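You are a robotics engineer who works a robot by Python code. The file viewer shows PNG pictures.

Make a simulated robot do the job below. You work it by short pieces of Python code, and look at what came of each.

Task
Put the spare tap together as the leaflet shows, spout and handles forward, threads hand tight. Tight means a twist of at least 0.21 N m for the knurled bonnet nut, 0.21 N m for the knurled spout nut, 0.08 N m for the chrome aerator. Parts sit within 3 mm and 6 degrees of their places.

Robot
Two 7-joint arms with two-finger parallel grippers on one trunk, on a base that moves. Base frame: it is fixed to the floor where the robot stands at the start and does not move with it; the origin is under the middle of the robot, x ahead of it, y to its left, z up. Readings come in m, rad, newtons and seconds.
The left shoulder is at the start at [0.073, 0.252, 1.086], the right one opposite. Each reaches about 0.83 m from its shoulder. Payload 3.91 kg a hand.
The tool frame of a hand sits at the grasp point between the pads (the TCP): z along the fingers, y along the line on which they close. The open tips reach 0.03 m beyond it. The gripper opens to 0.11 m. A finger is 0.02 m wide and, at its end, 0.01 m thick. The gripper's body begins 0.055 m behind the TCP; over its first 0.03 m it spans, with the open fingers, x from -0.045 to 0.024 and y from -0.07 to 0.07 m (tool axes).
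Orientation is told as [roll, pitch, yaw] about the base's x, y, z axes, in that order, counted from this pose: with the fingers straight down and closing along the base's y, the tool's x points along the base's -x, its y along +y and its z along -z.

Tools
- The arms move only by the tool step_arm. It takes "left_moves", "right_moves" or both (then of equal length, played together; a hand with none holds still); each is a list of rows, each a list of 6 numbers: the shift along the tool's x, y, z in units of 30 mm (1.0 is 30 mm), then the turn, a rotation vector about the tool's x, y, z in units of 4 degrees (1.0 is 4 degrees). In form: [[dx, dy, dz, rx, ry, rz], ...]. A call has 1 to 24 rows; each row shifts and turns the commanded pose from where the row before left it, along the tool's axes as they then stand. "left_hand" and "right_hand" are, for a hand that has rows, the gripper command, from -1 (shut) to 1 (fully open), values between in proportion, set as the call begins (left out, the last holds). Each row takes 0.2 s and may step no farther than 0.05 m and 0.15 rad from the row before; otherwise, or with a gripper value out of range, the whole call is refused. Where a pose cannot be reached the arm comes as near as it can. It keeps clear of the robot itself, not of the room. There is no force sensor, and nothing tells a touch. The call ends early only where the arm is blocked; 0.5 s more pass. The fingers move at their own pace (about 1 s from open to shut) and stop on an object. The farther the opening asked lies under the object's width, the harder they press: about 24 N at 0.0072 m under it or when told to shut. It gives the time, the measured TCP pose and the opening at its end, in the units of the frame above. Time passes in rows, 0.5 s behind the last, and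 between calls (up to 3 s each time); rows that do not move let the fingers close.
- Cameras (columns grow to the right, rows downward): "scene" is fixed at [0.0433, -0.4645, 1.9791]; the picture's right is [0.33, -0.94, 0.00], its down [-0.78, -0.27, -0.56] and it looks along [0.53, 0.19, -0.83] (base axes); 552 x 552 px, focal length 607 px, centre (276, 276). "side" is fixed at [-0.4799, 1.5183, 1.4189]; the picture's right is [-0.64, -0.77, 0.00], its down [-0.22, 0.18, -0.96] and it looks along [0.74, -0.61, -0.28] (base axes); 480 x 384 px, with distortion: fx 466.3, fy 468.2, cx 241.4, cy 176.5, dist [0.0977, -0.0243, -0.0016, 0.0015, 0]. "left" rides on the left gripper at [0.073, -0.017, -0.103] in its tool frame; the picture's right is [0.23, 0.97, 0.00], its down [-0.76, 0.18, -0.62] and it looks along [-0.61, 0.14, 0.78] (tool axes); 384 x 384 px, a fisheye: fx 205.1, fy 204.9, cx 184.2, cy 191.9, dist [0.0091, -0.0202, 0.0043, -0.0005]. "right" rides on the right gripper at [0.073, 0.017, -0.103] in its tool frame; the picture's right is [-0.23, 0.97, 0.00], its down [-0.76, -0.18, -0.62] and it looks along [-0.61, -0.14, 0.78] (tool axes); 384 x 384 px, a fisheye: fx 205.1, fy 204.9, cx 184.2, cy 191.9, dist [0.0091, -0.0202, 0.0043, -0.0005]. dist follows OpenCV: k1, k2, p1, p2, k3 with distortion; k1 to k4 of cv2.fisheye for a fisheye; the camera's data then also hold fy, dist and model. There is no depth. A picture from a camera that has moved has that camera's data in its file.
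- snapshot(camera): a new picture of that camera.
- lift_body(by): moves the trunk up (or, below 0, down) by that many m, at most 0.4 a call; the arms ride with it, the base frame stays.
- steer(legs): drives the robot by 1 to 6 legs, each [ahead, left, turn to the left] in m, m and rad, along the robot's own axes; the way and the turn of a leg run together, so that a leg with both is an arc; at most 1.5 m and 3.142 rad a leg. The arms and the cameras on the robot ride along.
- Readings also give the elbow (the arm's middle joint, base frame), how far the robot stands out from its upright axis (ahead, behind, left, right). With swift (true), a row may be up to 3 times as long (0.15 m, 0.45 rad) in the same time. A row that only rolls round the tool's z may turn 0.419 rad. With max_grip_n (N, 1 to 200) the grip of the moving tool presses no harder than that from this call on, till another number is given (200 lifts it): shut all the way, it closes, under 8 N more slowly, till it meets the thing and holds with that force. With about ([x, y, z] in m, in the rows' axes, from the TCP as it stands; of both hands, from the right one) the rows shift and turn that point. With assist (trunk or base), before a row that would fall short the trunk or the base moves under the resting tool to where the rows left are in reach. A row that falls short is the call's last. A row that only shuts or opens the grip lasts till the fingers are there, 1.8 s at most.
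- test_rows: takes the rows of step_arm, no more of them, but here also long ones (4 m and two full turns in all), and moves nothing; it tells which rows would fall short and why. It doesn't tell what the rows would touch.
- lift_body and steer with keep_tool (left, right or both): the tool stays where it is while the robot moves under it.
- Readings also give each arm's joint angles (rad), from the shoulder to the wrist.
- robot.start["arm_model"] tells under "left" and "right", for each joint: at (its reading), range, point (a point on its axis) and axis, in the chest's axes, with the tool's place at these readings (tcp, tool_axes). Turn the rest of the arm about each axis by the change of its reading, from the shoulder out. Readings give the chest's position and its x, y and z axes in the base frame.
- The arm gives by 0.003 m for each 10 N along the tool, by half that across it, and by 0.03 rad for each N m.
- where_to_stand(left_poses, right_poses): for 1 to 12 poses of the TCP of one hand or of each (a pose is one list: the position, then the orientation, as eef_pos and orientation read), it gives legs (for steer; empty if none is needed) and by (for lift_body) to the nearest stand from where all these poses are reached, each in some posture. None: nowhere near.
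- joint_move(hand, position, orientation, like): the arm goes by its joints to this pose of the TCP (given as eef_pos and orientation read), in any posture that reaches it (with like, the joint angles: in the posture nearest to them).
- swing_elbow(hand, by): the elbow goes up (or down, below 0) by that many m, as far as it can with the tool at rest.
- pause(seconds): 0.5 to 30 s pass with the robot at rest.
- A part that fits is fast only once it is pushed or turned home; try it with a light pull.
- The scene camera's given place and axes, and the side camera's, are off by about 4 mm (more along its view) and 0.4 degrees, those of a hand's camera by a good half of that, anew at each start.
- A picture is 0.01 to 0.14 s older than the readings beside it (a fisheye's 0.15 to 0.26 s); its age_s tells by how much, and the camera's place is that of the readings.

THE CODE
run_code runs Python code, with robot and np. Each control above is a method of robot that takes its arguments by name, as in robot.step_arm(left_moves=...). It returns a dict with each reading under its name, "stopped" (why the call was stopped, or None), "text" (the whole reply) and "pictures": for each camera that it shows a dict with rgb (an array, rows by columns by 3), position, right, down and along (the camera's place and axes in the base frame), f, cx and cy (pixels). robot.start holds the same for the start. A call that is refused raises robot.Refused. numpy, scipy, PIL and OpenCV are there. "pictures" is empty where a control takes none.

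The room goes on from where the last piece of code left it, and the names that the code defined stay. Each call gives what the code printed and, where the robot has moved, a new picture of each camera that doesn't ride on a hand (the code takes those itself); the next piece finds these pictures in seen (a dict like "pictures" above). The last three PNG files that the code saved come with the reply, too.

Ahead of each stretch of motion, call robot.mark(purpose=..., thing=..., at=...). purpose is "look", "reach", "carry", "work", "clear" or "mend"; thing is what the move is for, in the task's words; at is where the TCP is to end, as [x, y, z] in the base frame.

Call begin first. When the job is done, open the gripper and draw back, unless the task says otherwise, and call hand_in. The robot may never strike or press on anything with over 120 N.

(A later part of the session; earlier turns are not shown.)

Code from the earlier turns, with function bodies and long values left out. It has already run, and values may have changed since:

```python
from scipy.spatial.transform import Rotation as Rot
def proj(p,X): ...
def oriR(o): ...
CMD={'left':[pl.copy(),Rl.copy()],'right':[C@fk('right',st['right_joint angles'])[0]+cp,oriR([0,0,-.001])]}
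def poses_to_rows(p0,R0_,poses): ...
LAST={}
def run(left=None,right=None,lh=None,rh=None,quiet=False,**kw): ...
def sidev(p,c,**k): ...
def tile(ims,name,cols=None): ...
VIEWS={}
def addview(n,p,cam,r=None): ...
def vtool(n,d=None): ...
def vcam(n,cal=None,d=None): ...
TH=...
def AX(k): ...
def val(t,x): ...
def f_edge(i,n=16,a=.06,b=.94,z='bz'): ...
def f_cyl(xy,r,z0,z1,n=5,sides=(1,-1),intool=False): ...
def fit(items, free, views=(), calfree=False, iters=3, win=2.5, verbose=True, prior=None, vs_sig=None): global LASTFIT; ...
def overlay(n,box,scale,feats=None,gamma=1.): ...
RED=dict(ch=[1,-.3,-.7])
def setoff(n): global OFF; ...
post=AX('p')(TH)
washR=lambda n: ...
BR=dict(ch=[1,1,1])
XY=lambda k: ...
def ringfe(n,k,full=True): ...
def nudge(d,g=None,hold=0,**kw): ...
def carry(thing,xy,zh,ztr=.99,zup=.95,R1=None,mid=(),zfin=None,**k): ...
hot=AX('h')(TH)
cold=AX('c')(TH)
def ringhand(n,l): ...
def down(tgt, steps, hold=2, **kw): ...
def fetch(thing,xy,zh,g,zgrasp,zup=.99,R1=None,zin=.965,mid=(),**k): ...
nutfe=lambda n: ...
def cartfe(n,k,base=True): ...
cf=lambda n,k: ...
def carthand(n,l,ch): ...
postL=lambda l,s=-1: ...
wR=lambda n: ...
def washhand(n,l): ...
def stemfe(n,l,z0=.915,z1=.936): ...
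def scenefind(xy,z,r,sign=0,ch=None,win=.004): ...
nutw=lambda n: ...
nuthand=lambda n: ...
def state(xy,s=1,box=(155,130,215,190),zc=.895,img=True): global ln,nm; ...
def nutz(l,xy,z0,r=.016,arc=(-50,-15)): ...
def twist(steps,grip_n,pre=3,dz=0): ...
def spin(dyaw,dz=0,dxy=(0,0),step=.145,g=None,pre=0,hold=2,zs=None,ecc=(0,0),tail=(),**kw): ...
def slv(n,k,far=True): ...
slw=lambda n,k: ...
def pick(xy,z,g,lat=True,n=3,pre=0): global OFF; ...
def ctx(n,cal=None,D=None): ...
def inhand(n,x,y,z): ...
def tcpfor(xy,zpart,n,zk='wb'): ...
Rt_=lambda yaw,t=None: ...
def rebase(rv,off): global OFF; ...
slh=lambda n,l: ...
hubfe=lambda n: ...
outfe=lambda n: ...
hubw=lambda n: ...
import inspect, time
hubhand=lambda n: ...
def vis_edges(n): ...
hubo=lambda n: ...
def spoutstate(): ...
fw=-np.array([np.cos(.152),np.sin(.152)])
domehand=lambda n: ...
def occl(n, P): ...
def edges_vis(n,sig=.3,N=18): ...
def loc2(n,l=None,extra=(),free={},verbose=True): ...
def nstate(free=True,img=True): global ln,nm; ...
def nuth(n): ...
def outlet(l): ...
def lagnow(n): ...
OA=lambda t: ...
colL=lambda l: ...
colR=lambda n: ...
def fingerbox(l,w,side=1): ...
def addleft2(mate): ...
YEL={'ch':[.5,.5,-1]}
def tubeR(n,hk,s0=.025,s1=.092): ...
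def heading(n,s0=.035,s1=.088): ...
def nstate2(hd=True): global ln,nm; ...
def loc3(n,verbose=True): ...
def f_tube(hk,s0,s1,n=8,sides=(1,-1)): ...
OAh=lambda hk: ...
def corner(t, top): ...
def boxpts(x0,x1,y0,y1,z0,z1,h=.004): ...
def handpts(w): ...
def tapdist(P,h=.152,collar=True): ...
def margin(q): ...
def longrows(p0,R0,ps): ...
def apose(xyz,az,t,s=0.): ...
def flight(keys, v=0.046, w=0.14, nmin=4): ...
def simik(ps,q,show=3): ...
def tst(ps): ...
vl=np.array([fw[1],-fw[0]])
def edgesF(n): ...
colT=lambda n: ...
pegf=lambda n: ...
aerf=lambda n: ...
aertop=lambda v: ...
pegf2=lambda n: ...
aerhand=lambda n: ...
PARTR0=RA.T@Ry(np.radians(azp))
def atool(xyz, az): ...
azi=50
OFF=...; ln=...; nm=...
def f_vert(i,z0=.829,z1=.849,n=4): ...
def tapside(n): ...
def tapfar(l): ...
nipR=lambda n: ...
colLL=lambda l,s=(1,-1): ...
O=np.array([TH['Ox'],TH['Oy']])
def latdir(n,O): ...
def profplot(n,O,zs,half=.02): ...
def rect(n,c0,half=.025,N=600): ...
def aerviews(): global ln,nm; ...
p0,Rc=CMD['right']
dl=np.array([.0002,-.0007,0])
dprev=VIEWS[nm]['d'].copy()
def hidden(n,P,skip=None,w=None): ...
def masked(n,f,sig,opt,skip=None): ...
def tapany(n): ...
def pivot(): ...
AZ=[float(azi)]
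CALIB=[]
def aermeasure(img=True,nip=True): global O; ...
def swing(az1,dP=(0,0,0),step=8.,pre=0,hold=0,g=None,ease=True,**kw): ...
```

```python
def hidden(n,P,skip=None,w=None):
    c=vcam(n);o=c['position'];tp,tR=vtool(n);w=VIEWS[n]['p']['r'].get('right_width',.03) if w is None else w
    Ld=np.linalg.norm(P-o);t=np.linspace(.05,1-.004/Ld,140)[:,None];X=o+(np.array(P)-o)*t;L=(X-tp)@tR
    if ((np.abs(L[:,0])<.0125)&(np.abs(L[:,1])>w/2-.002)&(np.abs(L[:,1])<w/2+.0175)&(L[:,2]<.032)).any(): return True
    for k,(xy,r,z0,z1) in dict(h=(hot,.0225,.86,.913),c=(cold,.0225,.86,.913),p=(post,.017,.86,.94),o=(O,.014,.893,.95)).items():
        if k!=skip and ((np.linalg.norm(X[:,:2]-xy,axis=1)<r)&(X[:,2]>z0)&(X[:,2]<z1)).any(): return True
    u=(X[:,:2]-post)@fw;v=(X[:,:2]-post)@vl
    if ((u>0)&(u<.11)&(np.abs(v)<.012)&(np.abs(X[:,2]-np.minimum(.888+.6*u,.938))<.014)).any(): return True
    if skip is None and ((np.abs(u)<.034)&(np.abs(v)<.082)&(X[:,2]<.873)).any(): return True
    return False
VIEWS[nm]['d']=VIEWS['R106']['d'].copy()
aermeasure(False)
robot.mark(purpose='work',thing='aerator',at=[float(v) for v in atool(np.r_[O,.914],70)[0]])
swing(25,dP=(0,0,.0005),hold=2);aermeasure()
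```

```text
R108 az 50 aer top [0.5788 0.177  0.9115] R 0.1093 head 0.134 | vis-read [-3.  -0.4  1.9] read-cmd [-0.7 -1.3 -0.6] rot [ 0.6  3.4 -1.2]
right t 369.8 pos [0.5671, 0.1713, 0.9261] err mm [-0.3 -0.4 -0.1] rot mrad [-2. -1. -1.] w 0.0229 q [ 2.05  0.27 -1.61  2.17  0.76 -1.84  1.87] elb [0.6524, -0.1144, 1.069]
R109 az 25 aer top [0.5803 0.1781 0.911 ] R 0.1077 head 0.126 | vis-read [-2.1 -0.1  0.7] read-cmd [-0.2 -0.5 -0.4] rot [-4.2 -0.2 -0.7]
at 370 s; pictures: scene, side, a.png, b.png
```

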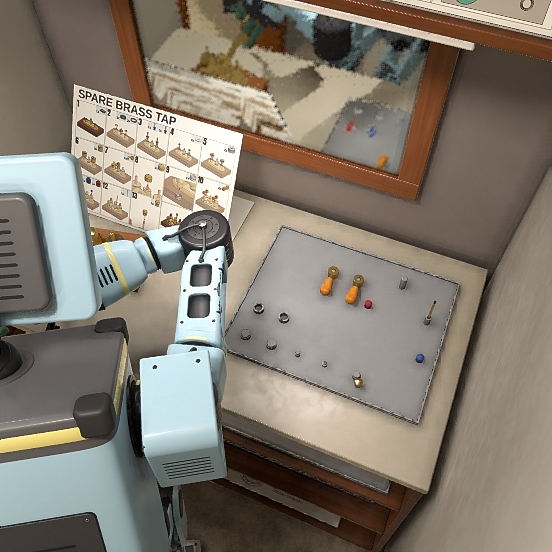

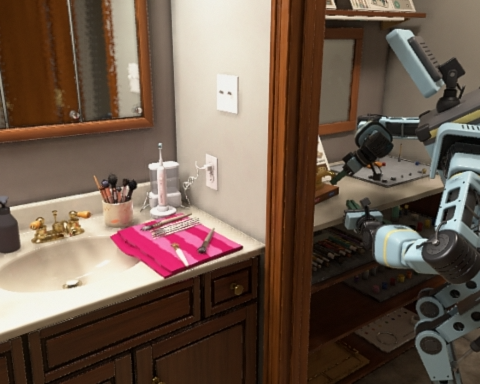

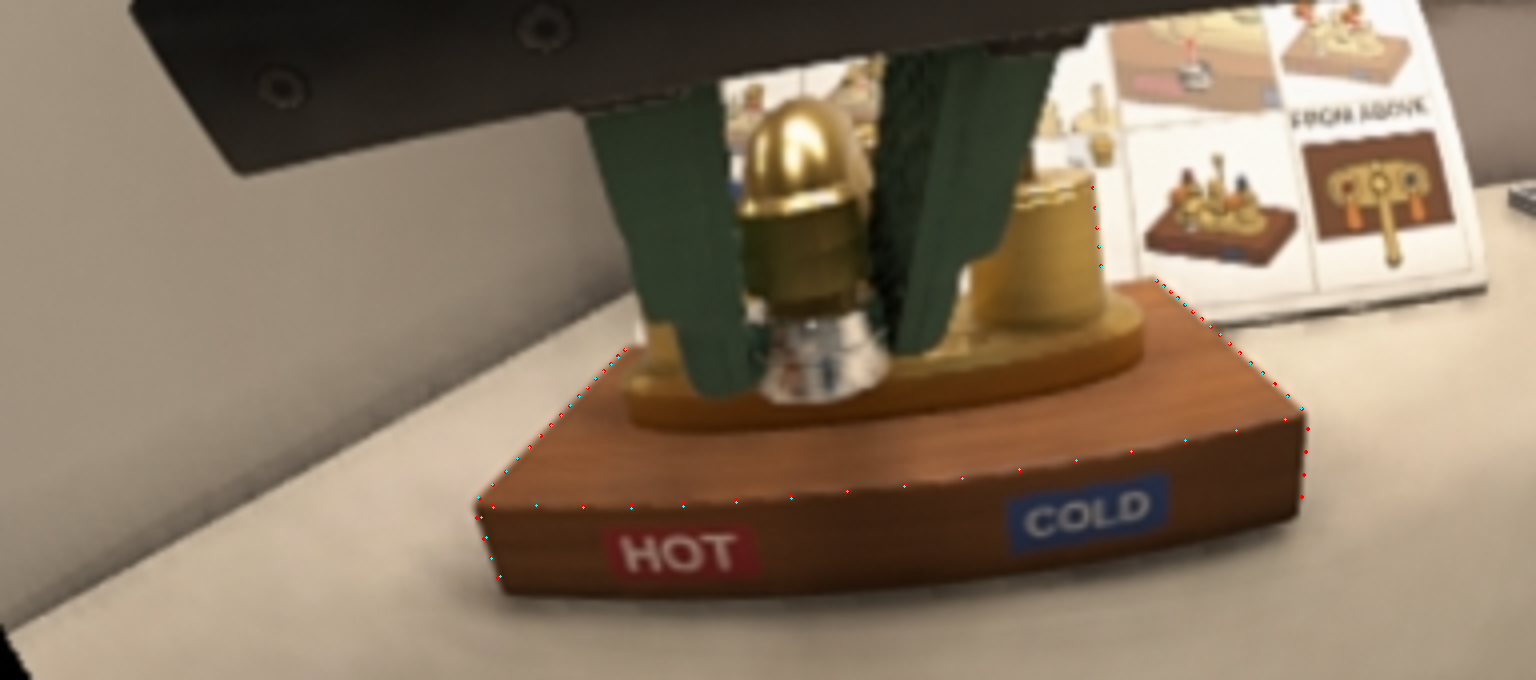

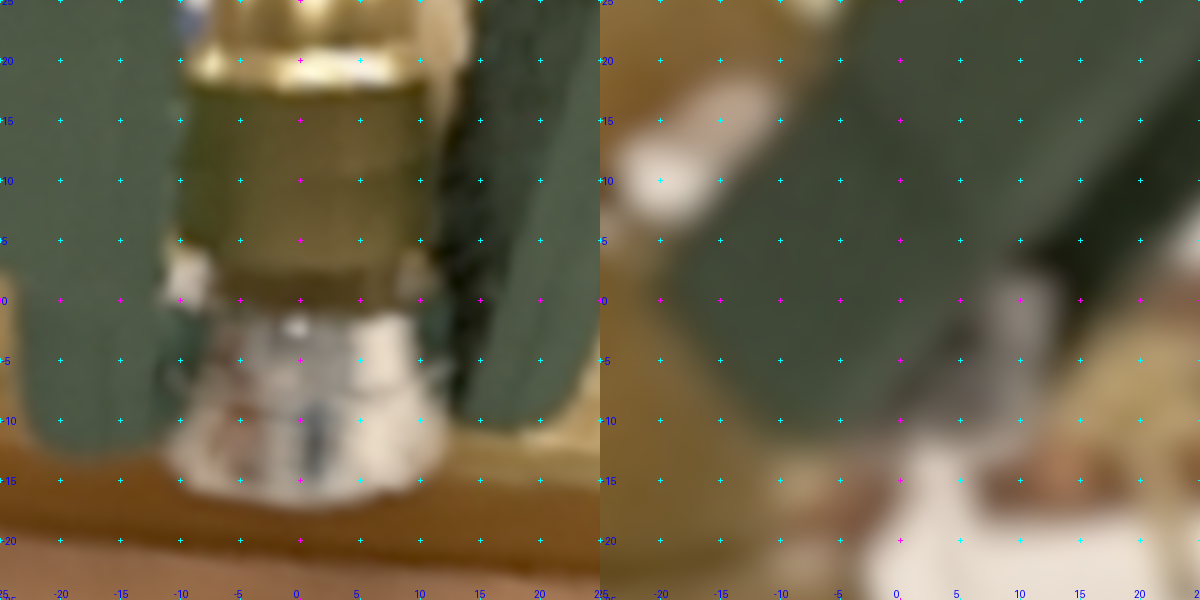

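```python
swing(-25,dP=(0,0,.0005),hold=2);aermeasure()
```

```text
right t 371.9 pos [0.5661, 0.1863, 0.9258] err mm [-1.3  0.5 -0.9] rot mrad [-3. -3.  1.] w 0.0228 q [ 2.28 -0.08 -1.83  1.67  1.35 -1.98  2.61] elb [0.5957, -0.014, 1.1419]
R110 az -25 aer top [0.5801 0.1776 0.9109] R 0.108 head 0.131 | vis-read [-1.5 -1.4  0.8] read-cmd [-1.   0.2 -1.3] rot [-1.7 -2.3  3.5]
at 372 s; pictures: scene, side, a.png, b.png
```

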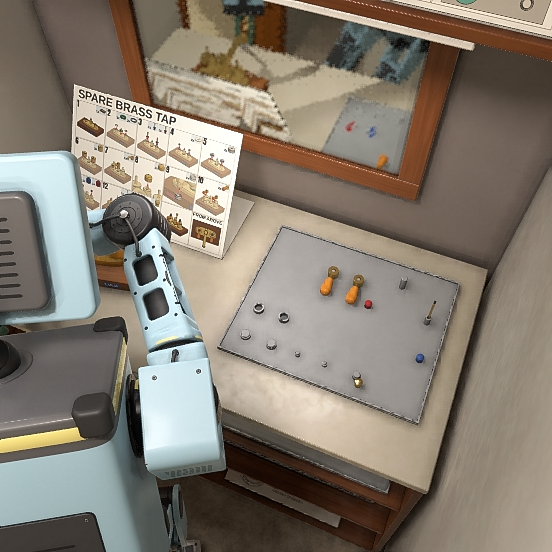

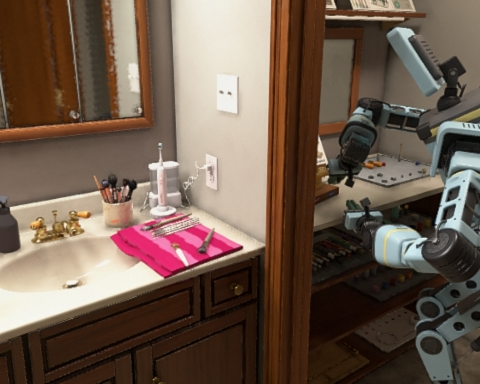

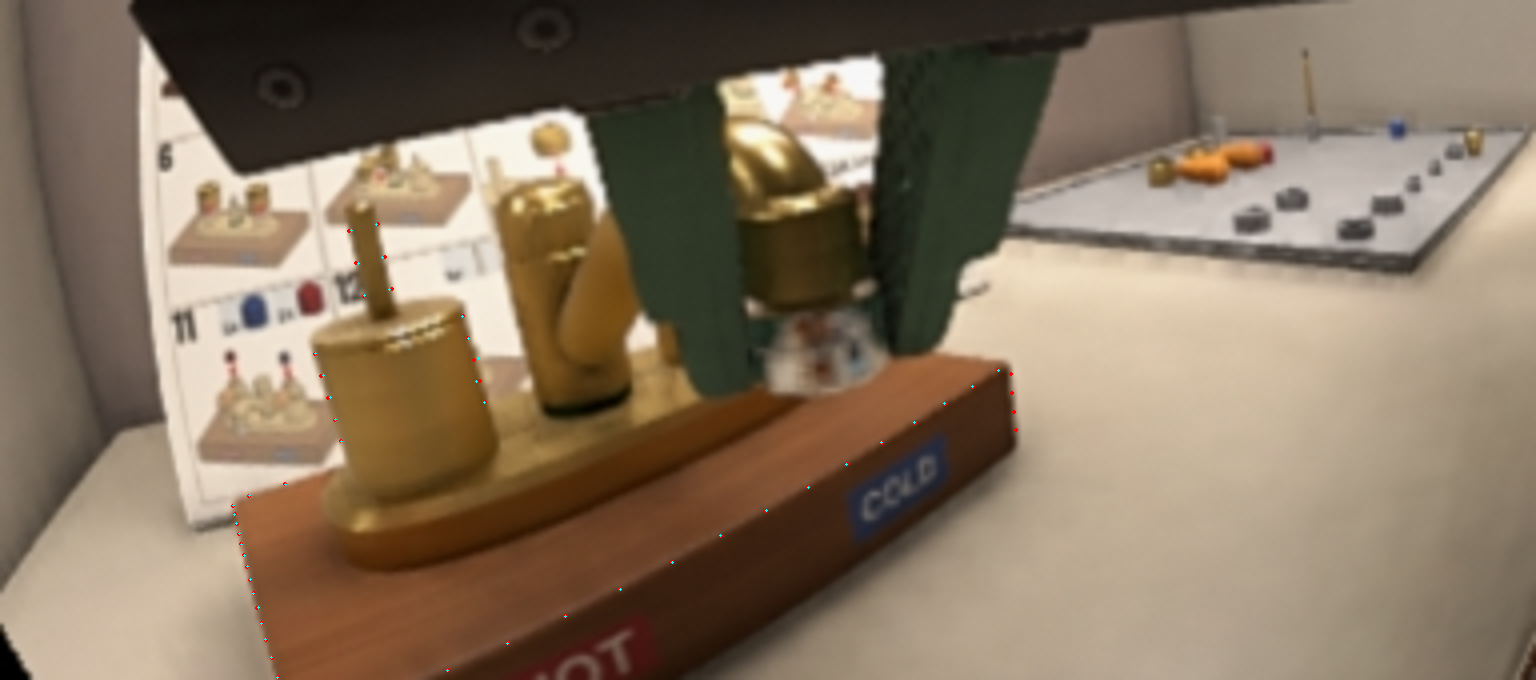

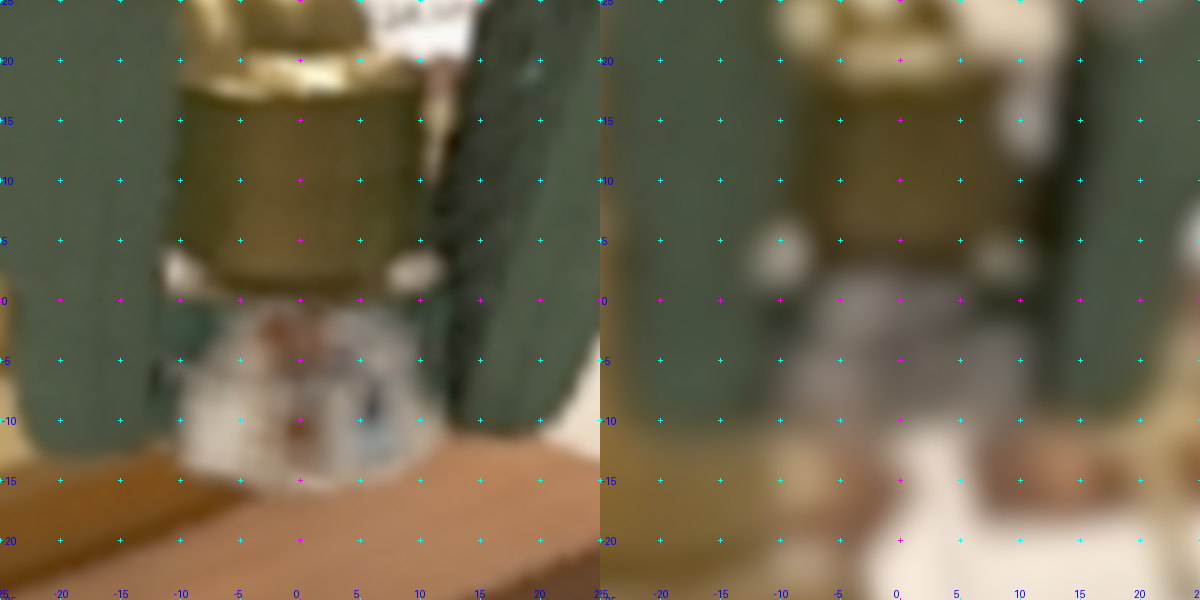

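```python
def f_aer(z,arcs,r='wr',step=10):
    # circle on the held aerator, z below its top; wp tips the near side up about a point 4.5 mm under the top
    a0=np.radians(np.concatenate([np.arange(u,v+1e-6,step) for u,v in arcs]))
    def f(t,cam,tool):
        Rw=Rot.from_rotvec([0,t['wp'],0]).as_matrix();c=np.array([t['wx'],t['wy'],t['wt']+.0045])
        Pn=np.c_[val(t,r)*np.cos(a0),val(t,r)*np.sin(a0),np.full(len(a0),val(t,z)-.0045)]@Rw.T+c;Tn=np.c_[-np.sin(a0),np.cos(a0),0*a0]@Rw.T
        return Pn@tool[1].T+tool[0],Tn@tool[1].T
    return f
TH.update(wp=0.,wh=.0128,wg=.0068)
ims=[]
for n,wp in (('R105',0),('R106',0),('R109',.05),('R110',.14)):
    TH['wp']=wp;ims.append(overlay(n,(155,133,210,188),9,[f_aer(0.,[(-90,90)],step=15),f_aer('wh',[(-90,90)],step=15),f_aer('wg',[(-90,90)],step=15)]).rotate(180))
    ims.append(overlay(n,(155,133,210,188),9,[],gamma=.7).rotate(180))
tile(ims[::2]+ims[1::2],'a.png',4);TH['wp']=0.
```

```text
at 372 s; pictures: a.png
```

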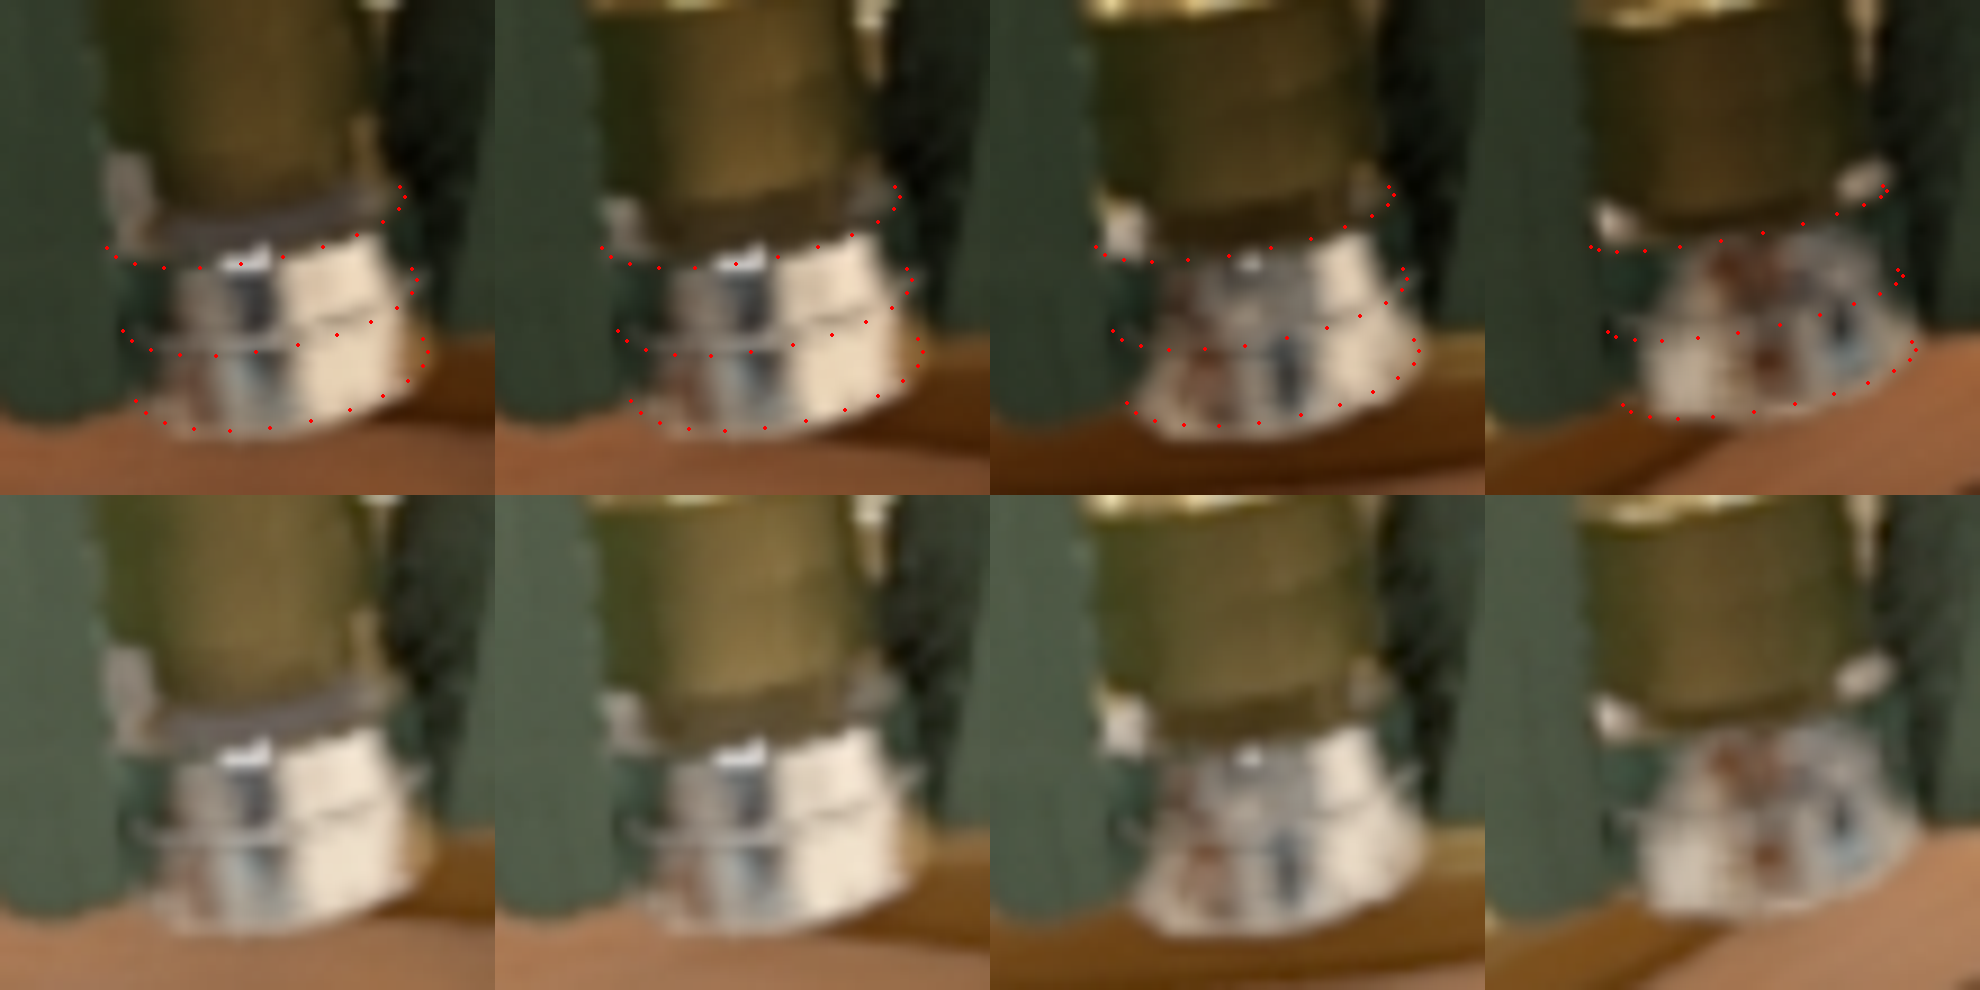

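```python
aer2=lambda n:[(n,f_aer(0.,[(-60,60)],step=8),.3,dict(nogreen=False)),(n,f_aer('wh',[(-64,80)],step=8),.3,dict(nogreen=False))]
sv={k:TH[k] for k in ('wx','wy','wt')}
TH['wp']=0.;fit(aer2('R109')+aer2('R106'),dict(wt=.002,wh=.002,wp=.03),[],win=2)
base={k:TH[k] for k in ('wt','wh','wp')}
TH['wp']=.12;fit(aer2('R110'),dict(wt=.0007,wp=.1),[],win=2.5,prior=dict(wt=base['wt'],wp=.1))
tile([overlay('R110',(155,133,210,188),14).rotate(180),sidev(vcam('L110'),np.r_[O,.908],half=.0175,grid=.005,gamma=.6,N=770)],'a.png')
tile(profplot('R110',O,(.9235,.9125,.9015)),'b.png',3)
print(base,sv)
```

```text
R109:16/0.46 R109:19/0.20 R106:16/0.45 R106:19/0.16
{'wt': '15.0±0.2', 'wh': '14.0±0.1', 'wp': '-22.0±14.2'}
 R110:16/0.83 R110:19/0.30
{'wt': '13.8±0.1', 'wp': '-2.9±17.8'}
{'wt': 0.015049006739271892, 'wh': 0.014002386233349094, 'wp': -0.022012132722534293} {'wx': -0.0167, 'wy': 0, 'wt': 0.015541882231006818}
at 372 s; pictures: a.png, b.png
```

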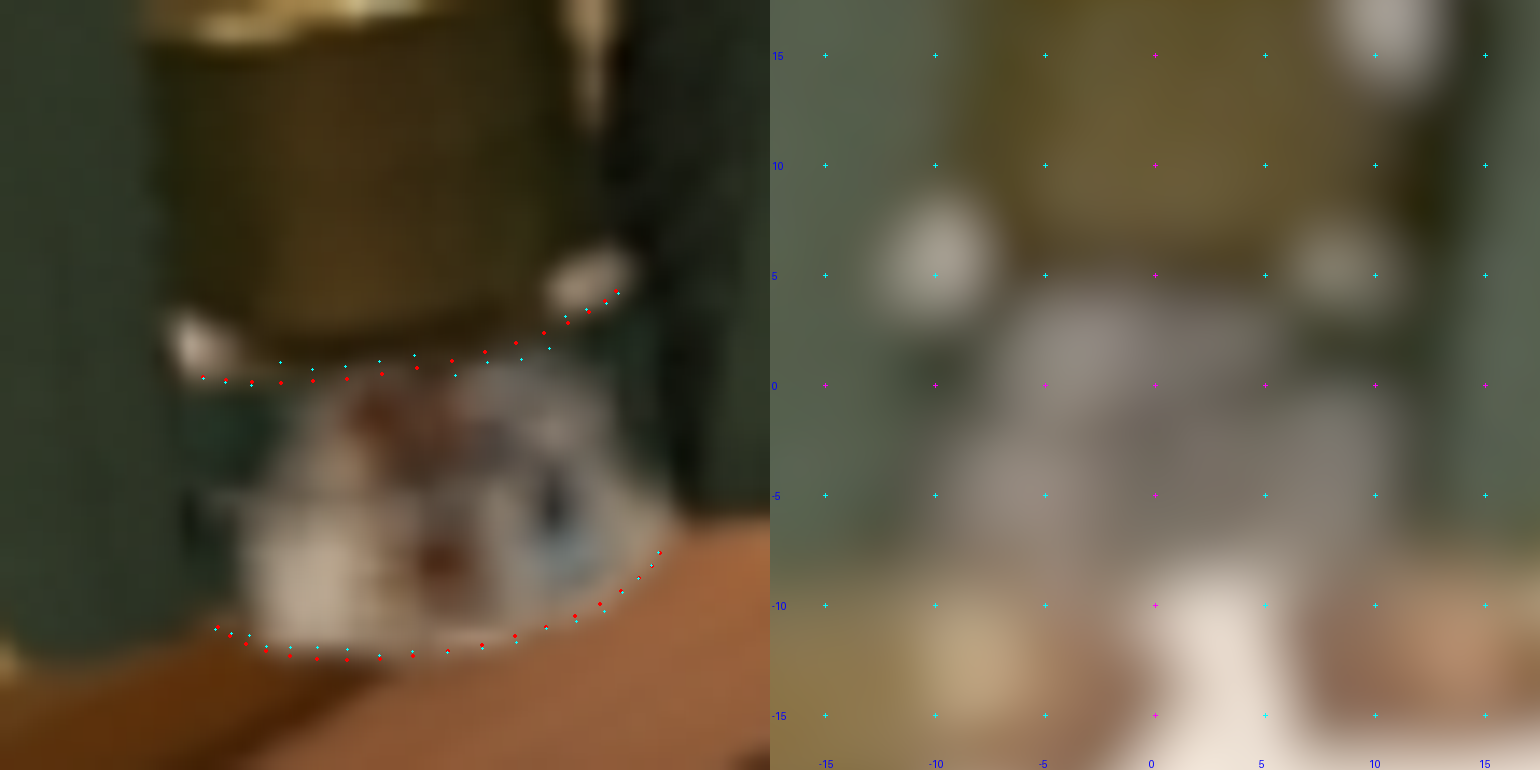

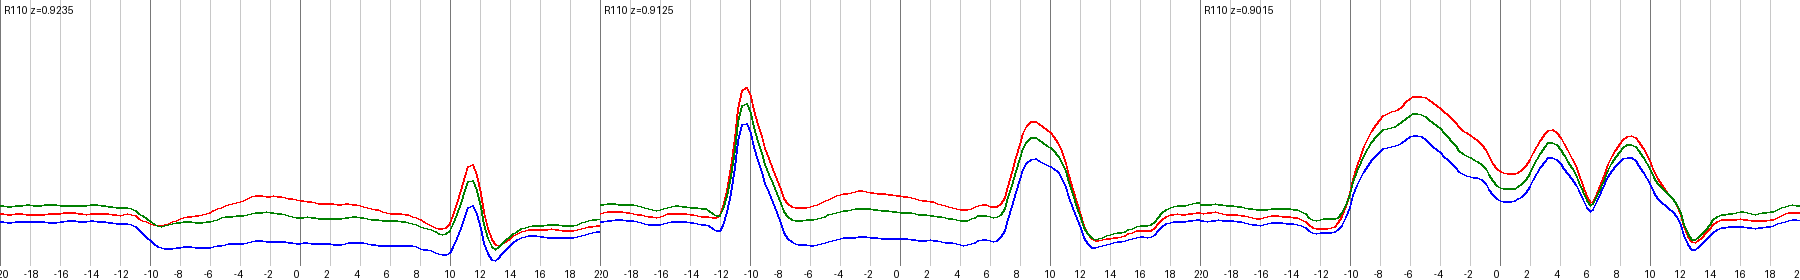

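```python
TH.update(sv);TH['wp']=0.
robot.mark(purpose='mend',thing='aerator',at=[float(v) for v in CMD['right'][0]])
ua=np.array([np.cos(np.radians(AZ[0])),np.sin(np.radians(AZ[0])),0]);p0,Rc=CMD['right']
run(right=[(p0+ua*k+[0,0,-.0004],Rc) for k in (.001,.002,.002,.002)],rh=-1,max_grip_n=8)
aermeasure()
tile([overlay(n,(155,133,210,188),11,[],gamma=.7).rotate(180) for n in ('R109','R110',nm)],'c.png')
```

```text
right t 372.8 pos [0.567, 0.1826, 0.927] err mm [-2.2 -2.4  0.7] rot mrad [-4. -1.  3.] w 0.0233 q [ 2.35 -0.09 -1.87  1.68  1.41 -1.92  2.62] elb [0.59, -0.0171, 1.1559]
R111 az -25 aer top [0.5812 0.176  0.9105] R 0.1071 head 0.147 | vis-read [-1.2  0.  -0.5] read-cmd [-2.  -1.9  0.1] rot [-1.6 -1.5  3.9]
at 373 s; pictures: scene, side, a.png, b.png, c.png
```

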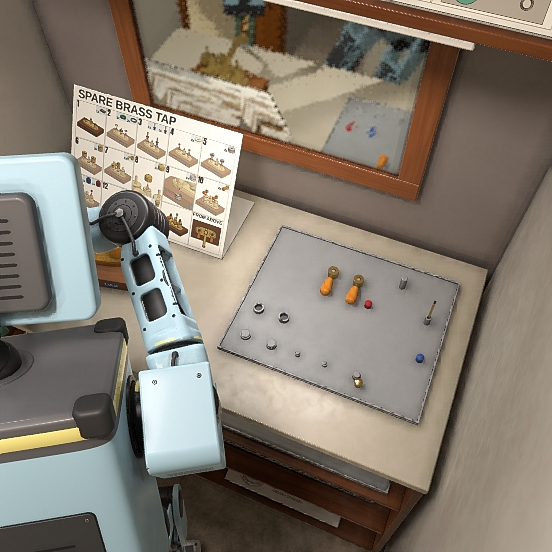

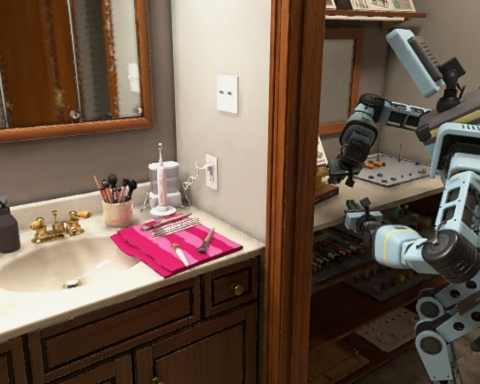

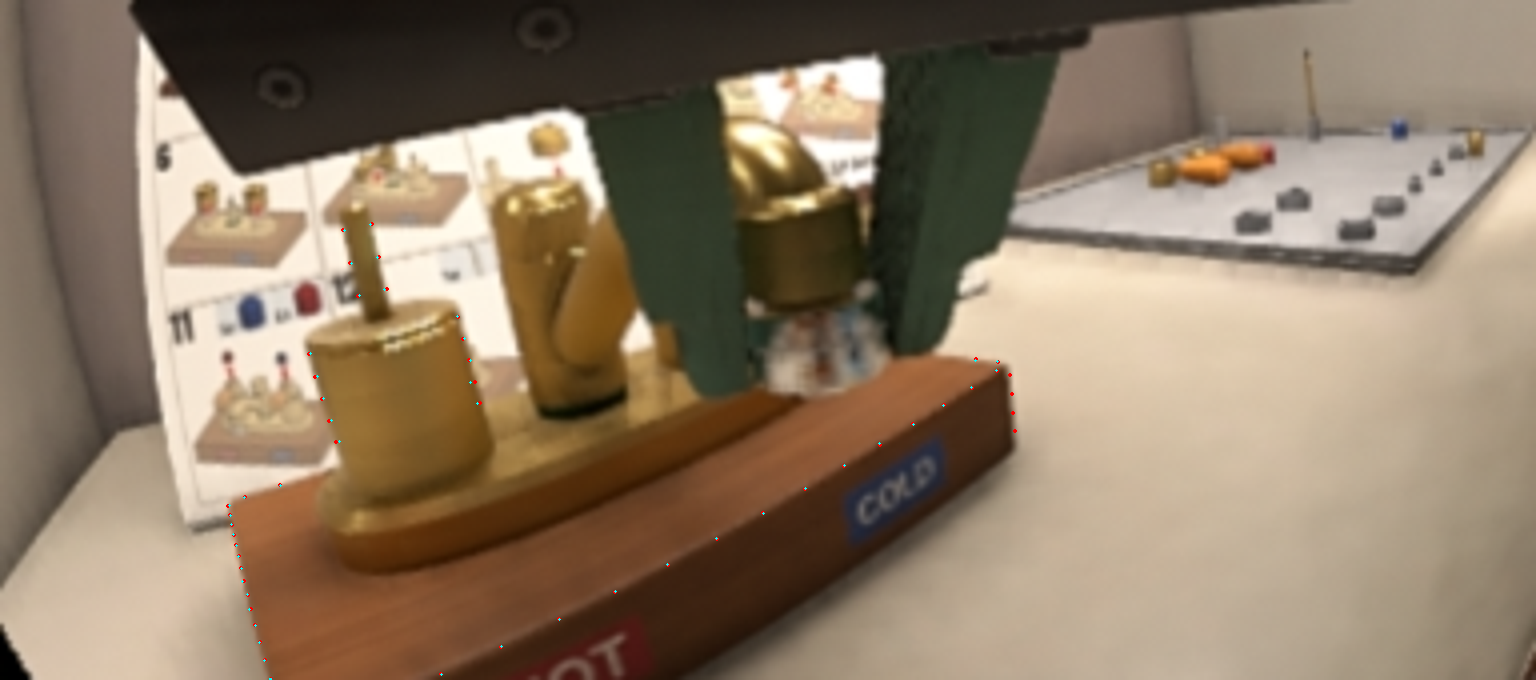

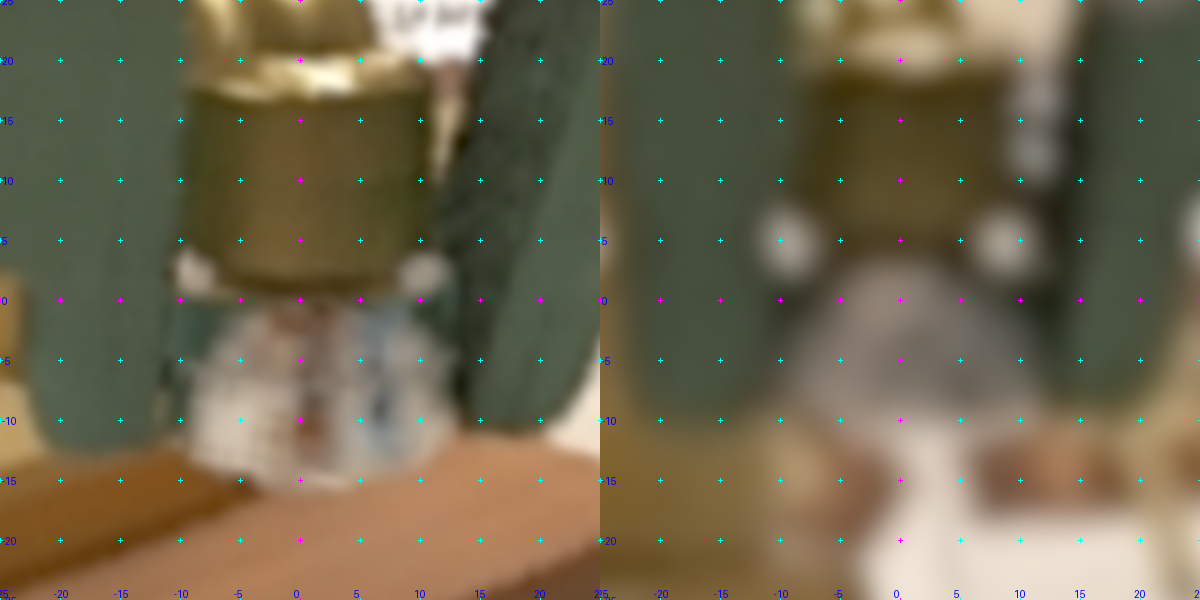

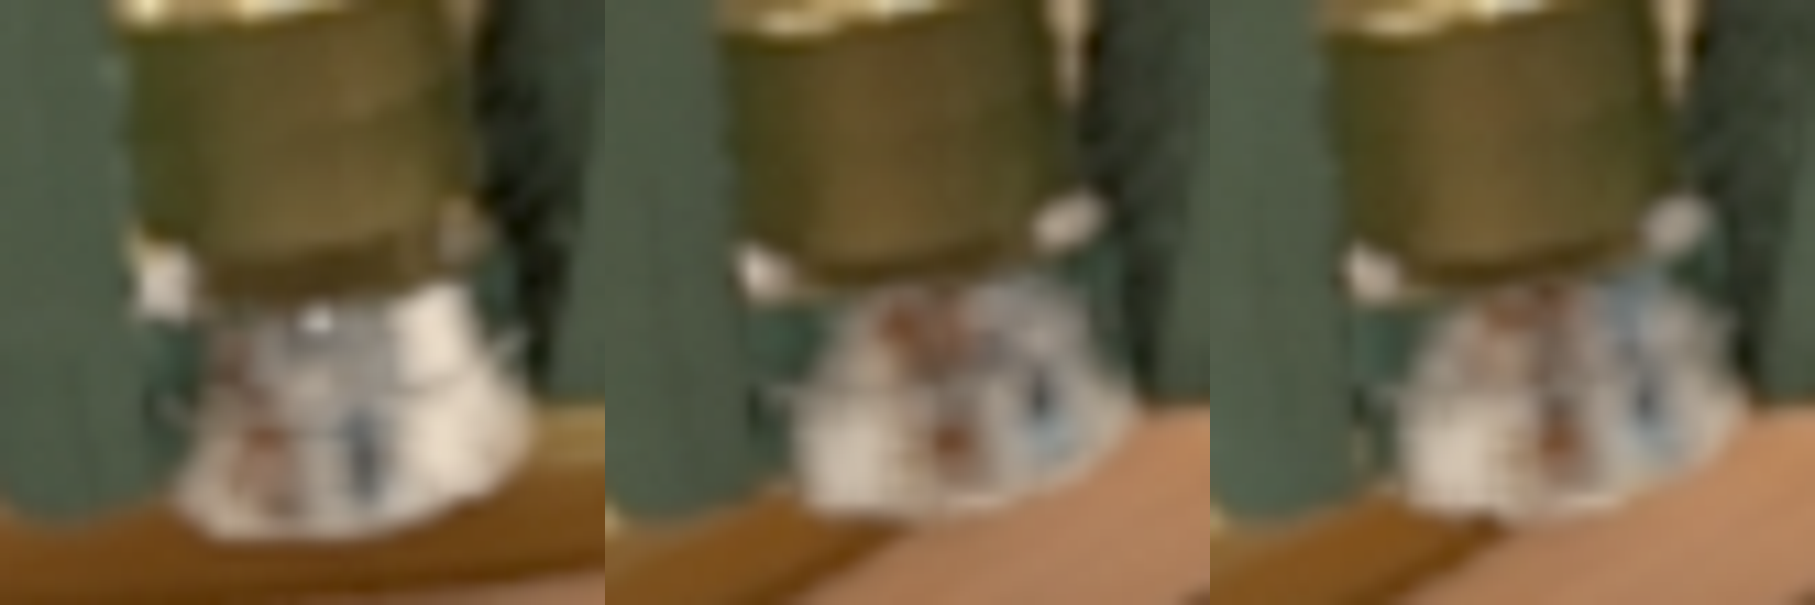

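```python
F_,B_=handpts(.023)
for az in (60,70,75,80,85,90,95):
    p,R=atool(np.r_[post+.108*fw,.9125],az);f=tapdist(F_@R.T+p);b=tapdist(B_@R.T+p);print(az,{k:round(min(f[k],b[k])*1000,1) for k in f})
robot.mark(purpose='work',thing='aerator',at=[float(v) for v in atool(np.r_[O,.913],72)[0]])
P0=pivot();a0=AZ[0];dP=np.r_[fw*.0012,.0006]
azs=a0+np.cumsum([2,4]+[6.5]*13+[4,2.5]);print(azs[-1])
ps=[atool(P0+dP*min(1,(i+1)/3),a) for i,a in enumerate(azs)];ps+=ps[-1:]*2
t_=robot.test_rows(right_moves=poses_to_rows(*CMD['right'],ps))['text'];print(t_[:300])
if 'every row is in reach' in t_:
    run(right=ps,rh=-1,max_grip_n=12);AZ[0]=float(azs[-1]);aermeasure()
    tile([overlay(n,(155,133,210,188),11,[],gamma=.7).rotate(180) for n in ('R106','R111',nm)],'c.png')
```

```text
60 {'hot': np.float64(80.8), 'cold': np.float64(75.3), 'hub': np.float64(69.1), 'tube': np.float64(2.3), 'block': np.float64(52.7), 'table': np.float64(76.5)}
70 {'hot': np.float64(78.0), 'cold': np.float64(76.6), 'hub': np.float64(68.4), 'tube': np.float64(1.2), 'block': np.float64(51.6), 'table': np.float64(76.5)}
75 {'hot': np.float64(76.9), 'cold': np.float64(71.0), 'hub': np.float64(68.4), 'tube': np.float64(0.7), 'block': np.float64(51.2), 'table': np.float64(76.5)}
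80 {'hot': np.float64(76.0), 'cold': np.float64(65.1), 'hub': np.float64(68.6), 'tube': np.float64(0.1), 'block': np.float64(50.8), 'table': np.float64(76.5)}
85 {'hot': np.float64(75.3), 'cold': np.float64(58.9), 'hub': np.float64(69.1), 'tube': np.float64(-0.5), 'block': np.float64(50.5), 'table': np.float64(76.5)}
90 {'hot': np.float64(74.8), 'cold': np.float64(52.3), 'hub': np.float64(69.1), 'tube': np.float64(-1.0), 'block': np.float64(50.3), 'table': np.float64(76.5)}
95 {'hot': np.float64(74.5), 'cold': np.float64(45.4), 'hub': np.float64(63.8), 'tube': np.float64(-1.5), 'block': np.float64(50.1), 'table': np.float64(76.5)}
72.0
every row is in reach
right t 376.7 pos [0.5767, 0.1592, 0.9267] err mm [-1.3 -2.6 -0.2] rot mrad [1. 3. 1.] w 0.0232 q [ 2.56  0.54 -2.14  2.28  0.77 -0.72  1.44] elb [0.6473, -0.2154, 1.2034]
R112 az 72 aer top [0.5786 0.1757 0.9128] R 0.1097 head 0.146 | vis-read [-3.2  0.3  1.6] read-cmd [-1.2 -2.4 -0.2] rot [1.7 6.4 3.2]
at 377 s; pictures: scene, side, a.png, b.png, c.png
```

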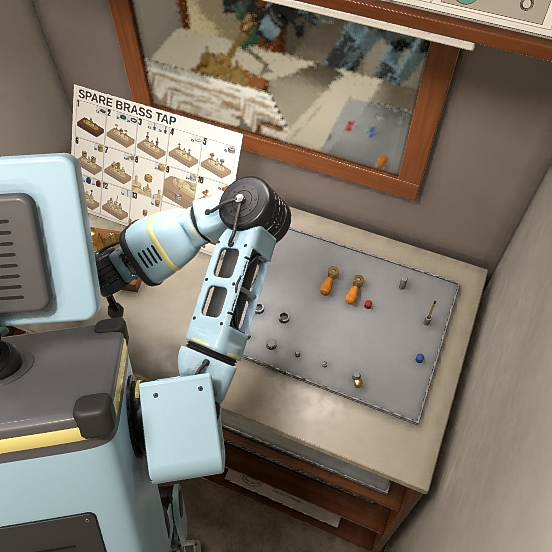

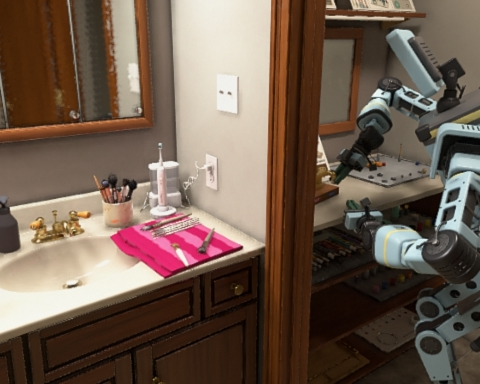

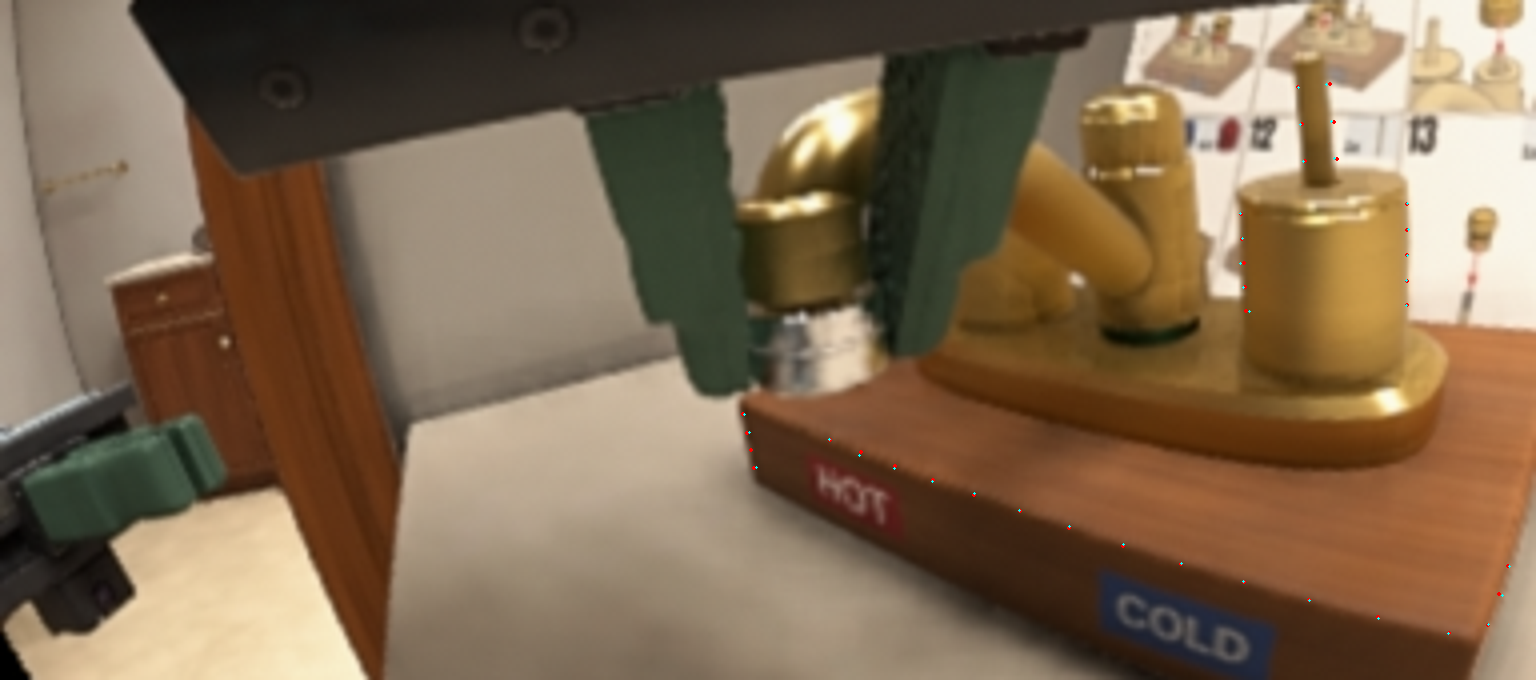

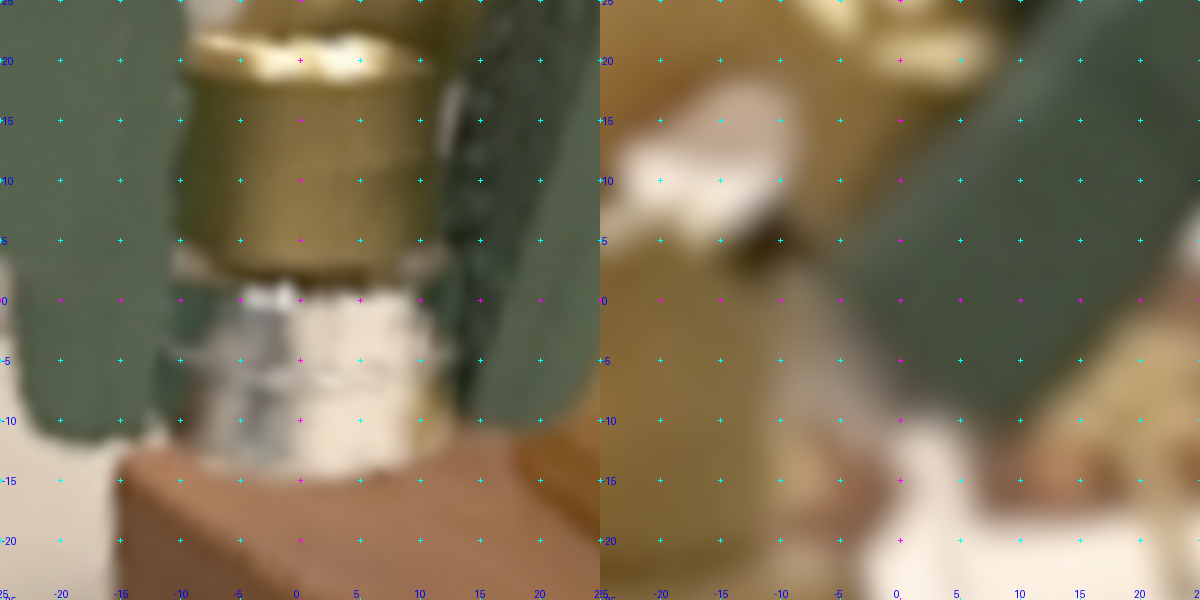

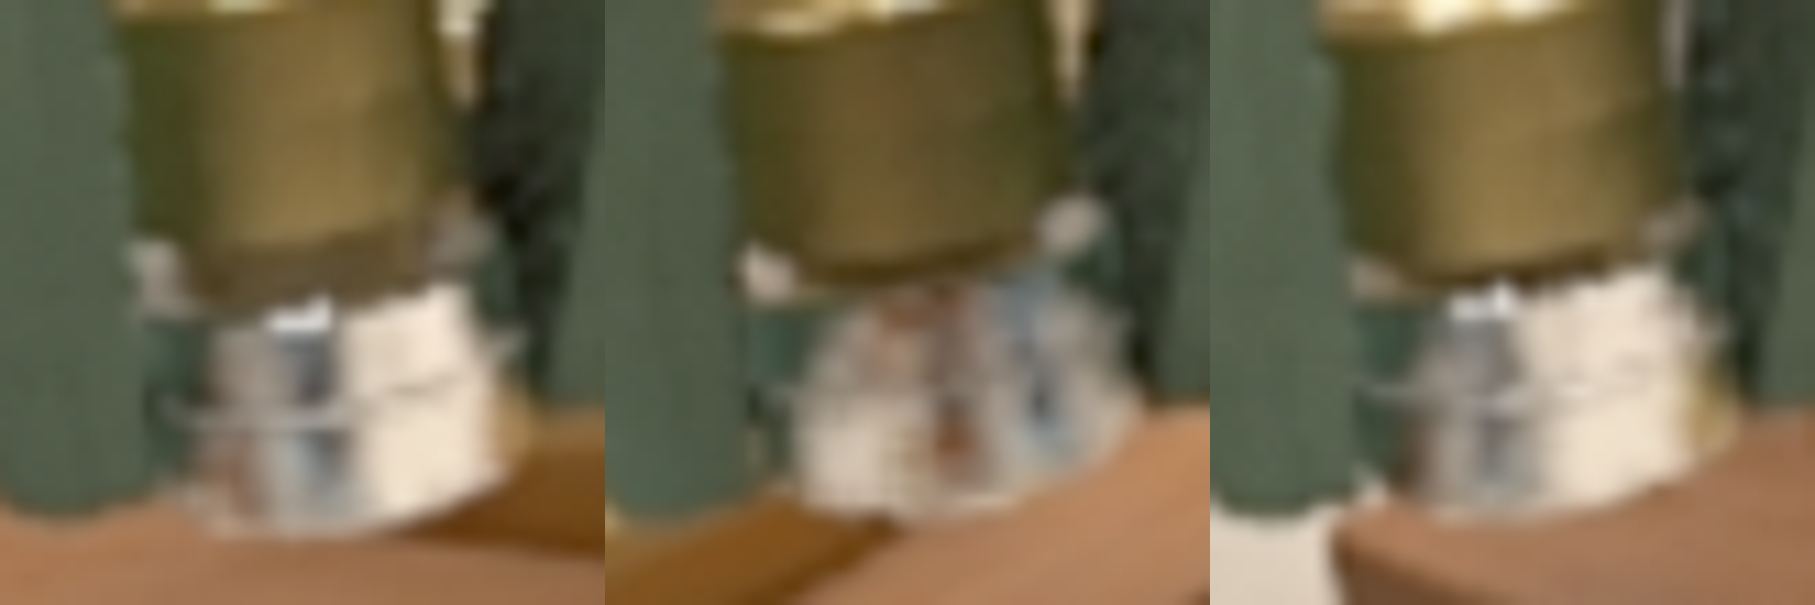

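```python
nB=nm;lB=ln
nudge([0,0,-.003],hold=2);aermeasure()
tile([overlay(n,(155,128,210,195),11,[],gamma=.7).rotate(180) for n in (nB,nm)],'a.png')
tile([sidev(vcam(l),np.r_[O,.908],half=.02,grid=.005,gamma=.6,N=600) for l in ('L100',lB,ln)],'c.png')
```

```text
right t 377.4 pos [0.5766, 0.1593, 0.9265] err mm [-1.4 -2.5  2.6] rot mrad [ 1.  2. -2.] w 0.0232 q [ 2.56  0.54 -2.14  2.28  0.76 -0.73  1.45] elb [0.6453, -0.2171, 1.2008]
R113 az 72 aer top [0.58   0.1768 0.9113] R 0.1082 head 0.138 | vis-read [-1.8  1.   0.6] read-cmd [-1.4 -2.   2.2] rot [ 2.7  2.5 -0.8]
at 377 s; pictures: scene, side, b.png, a.png, c.png
```

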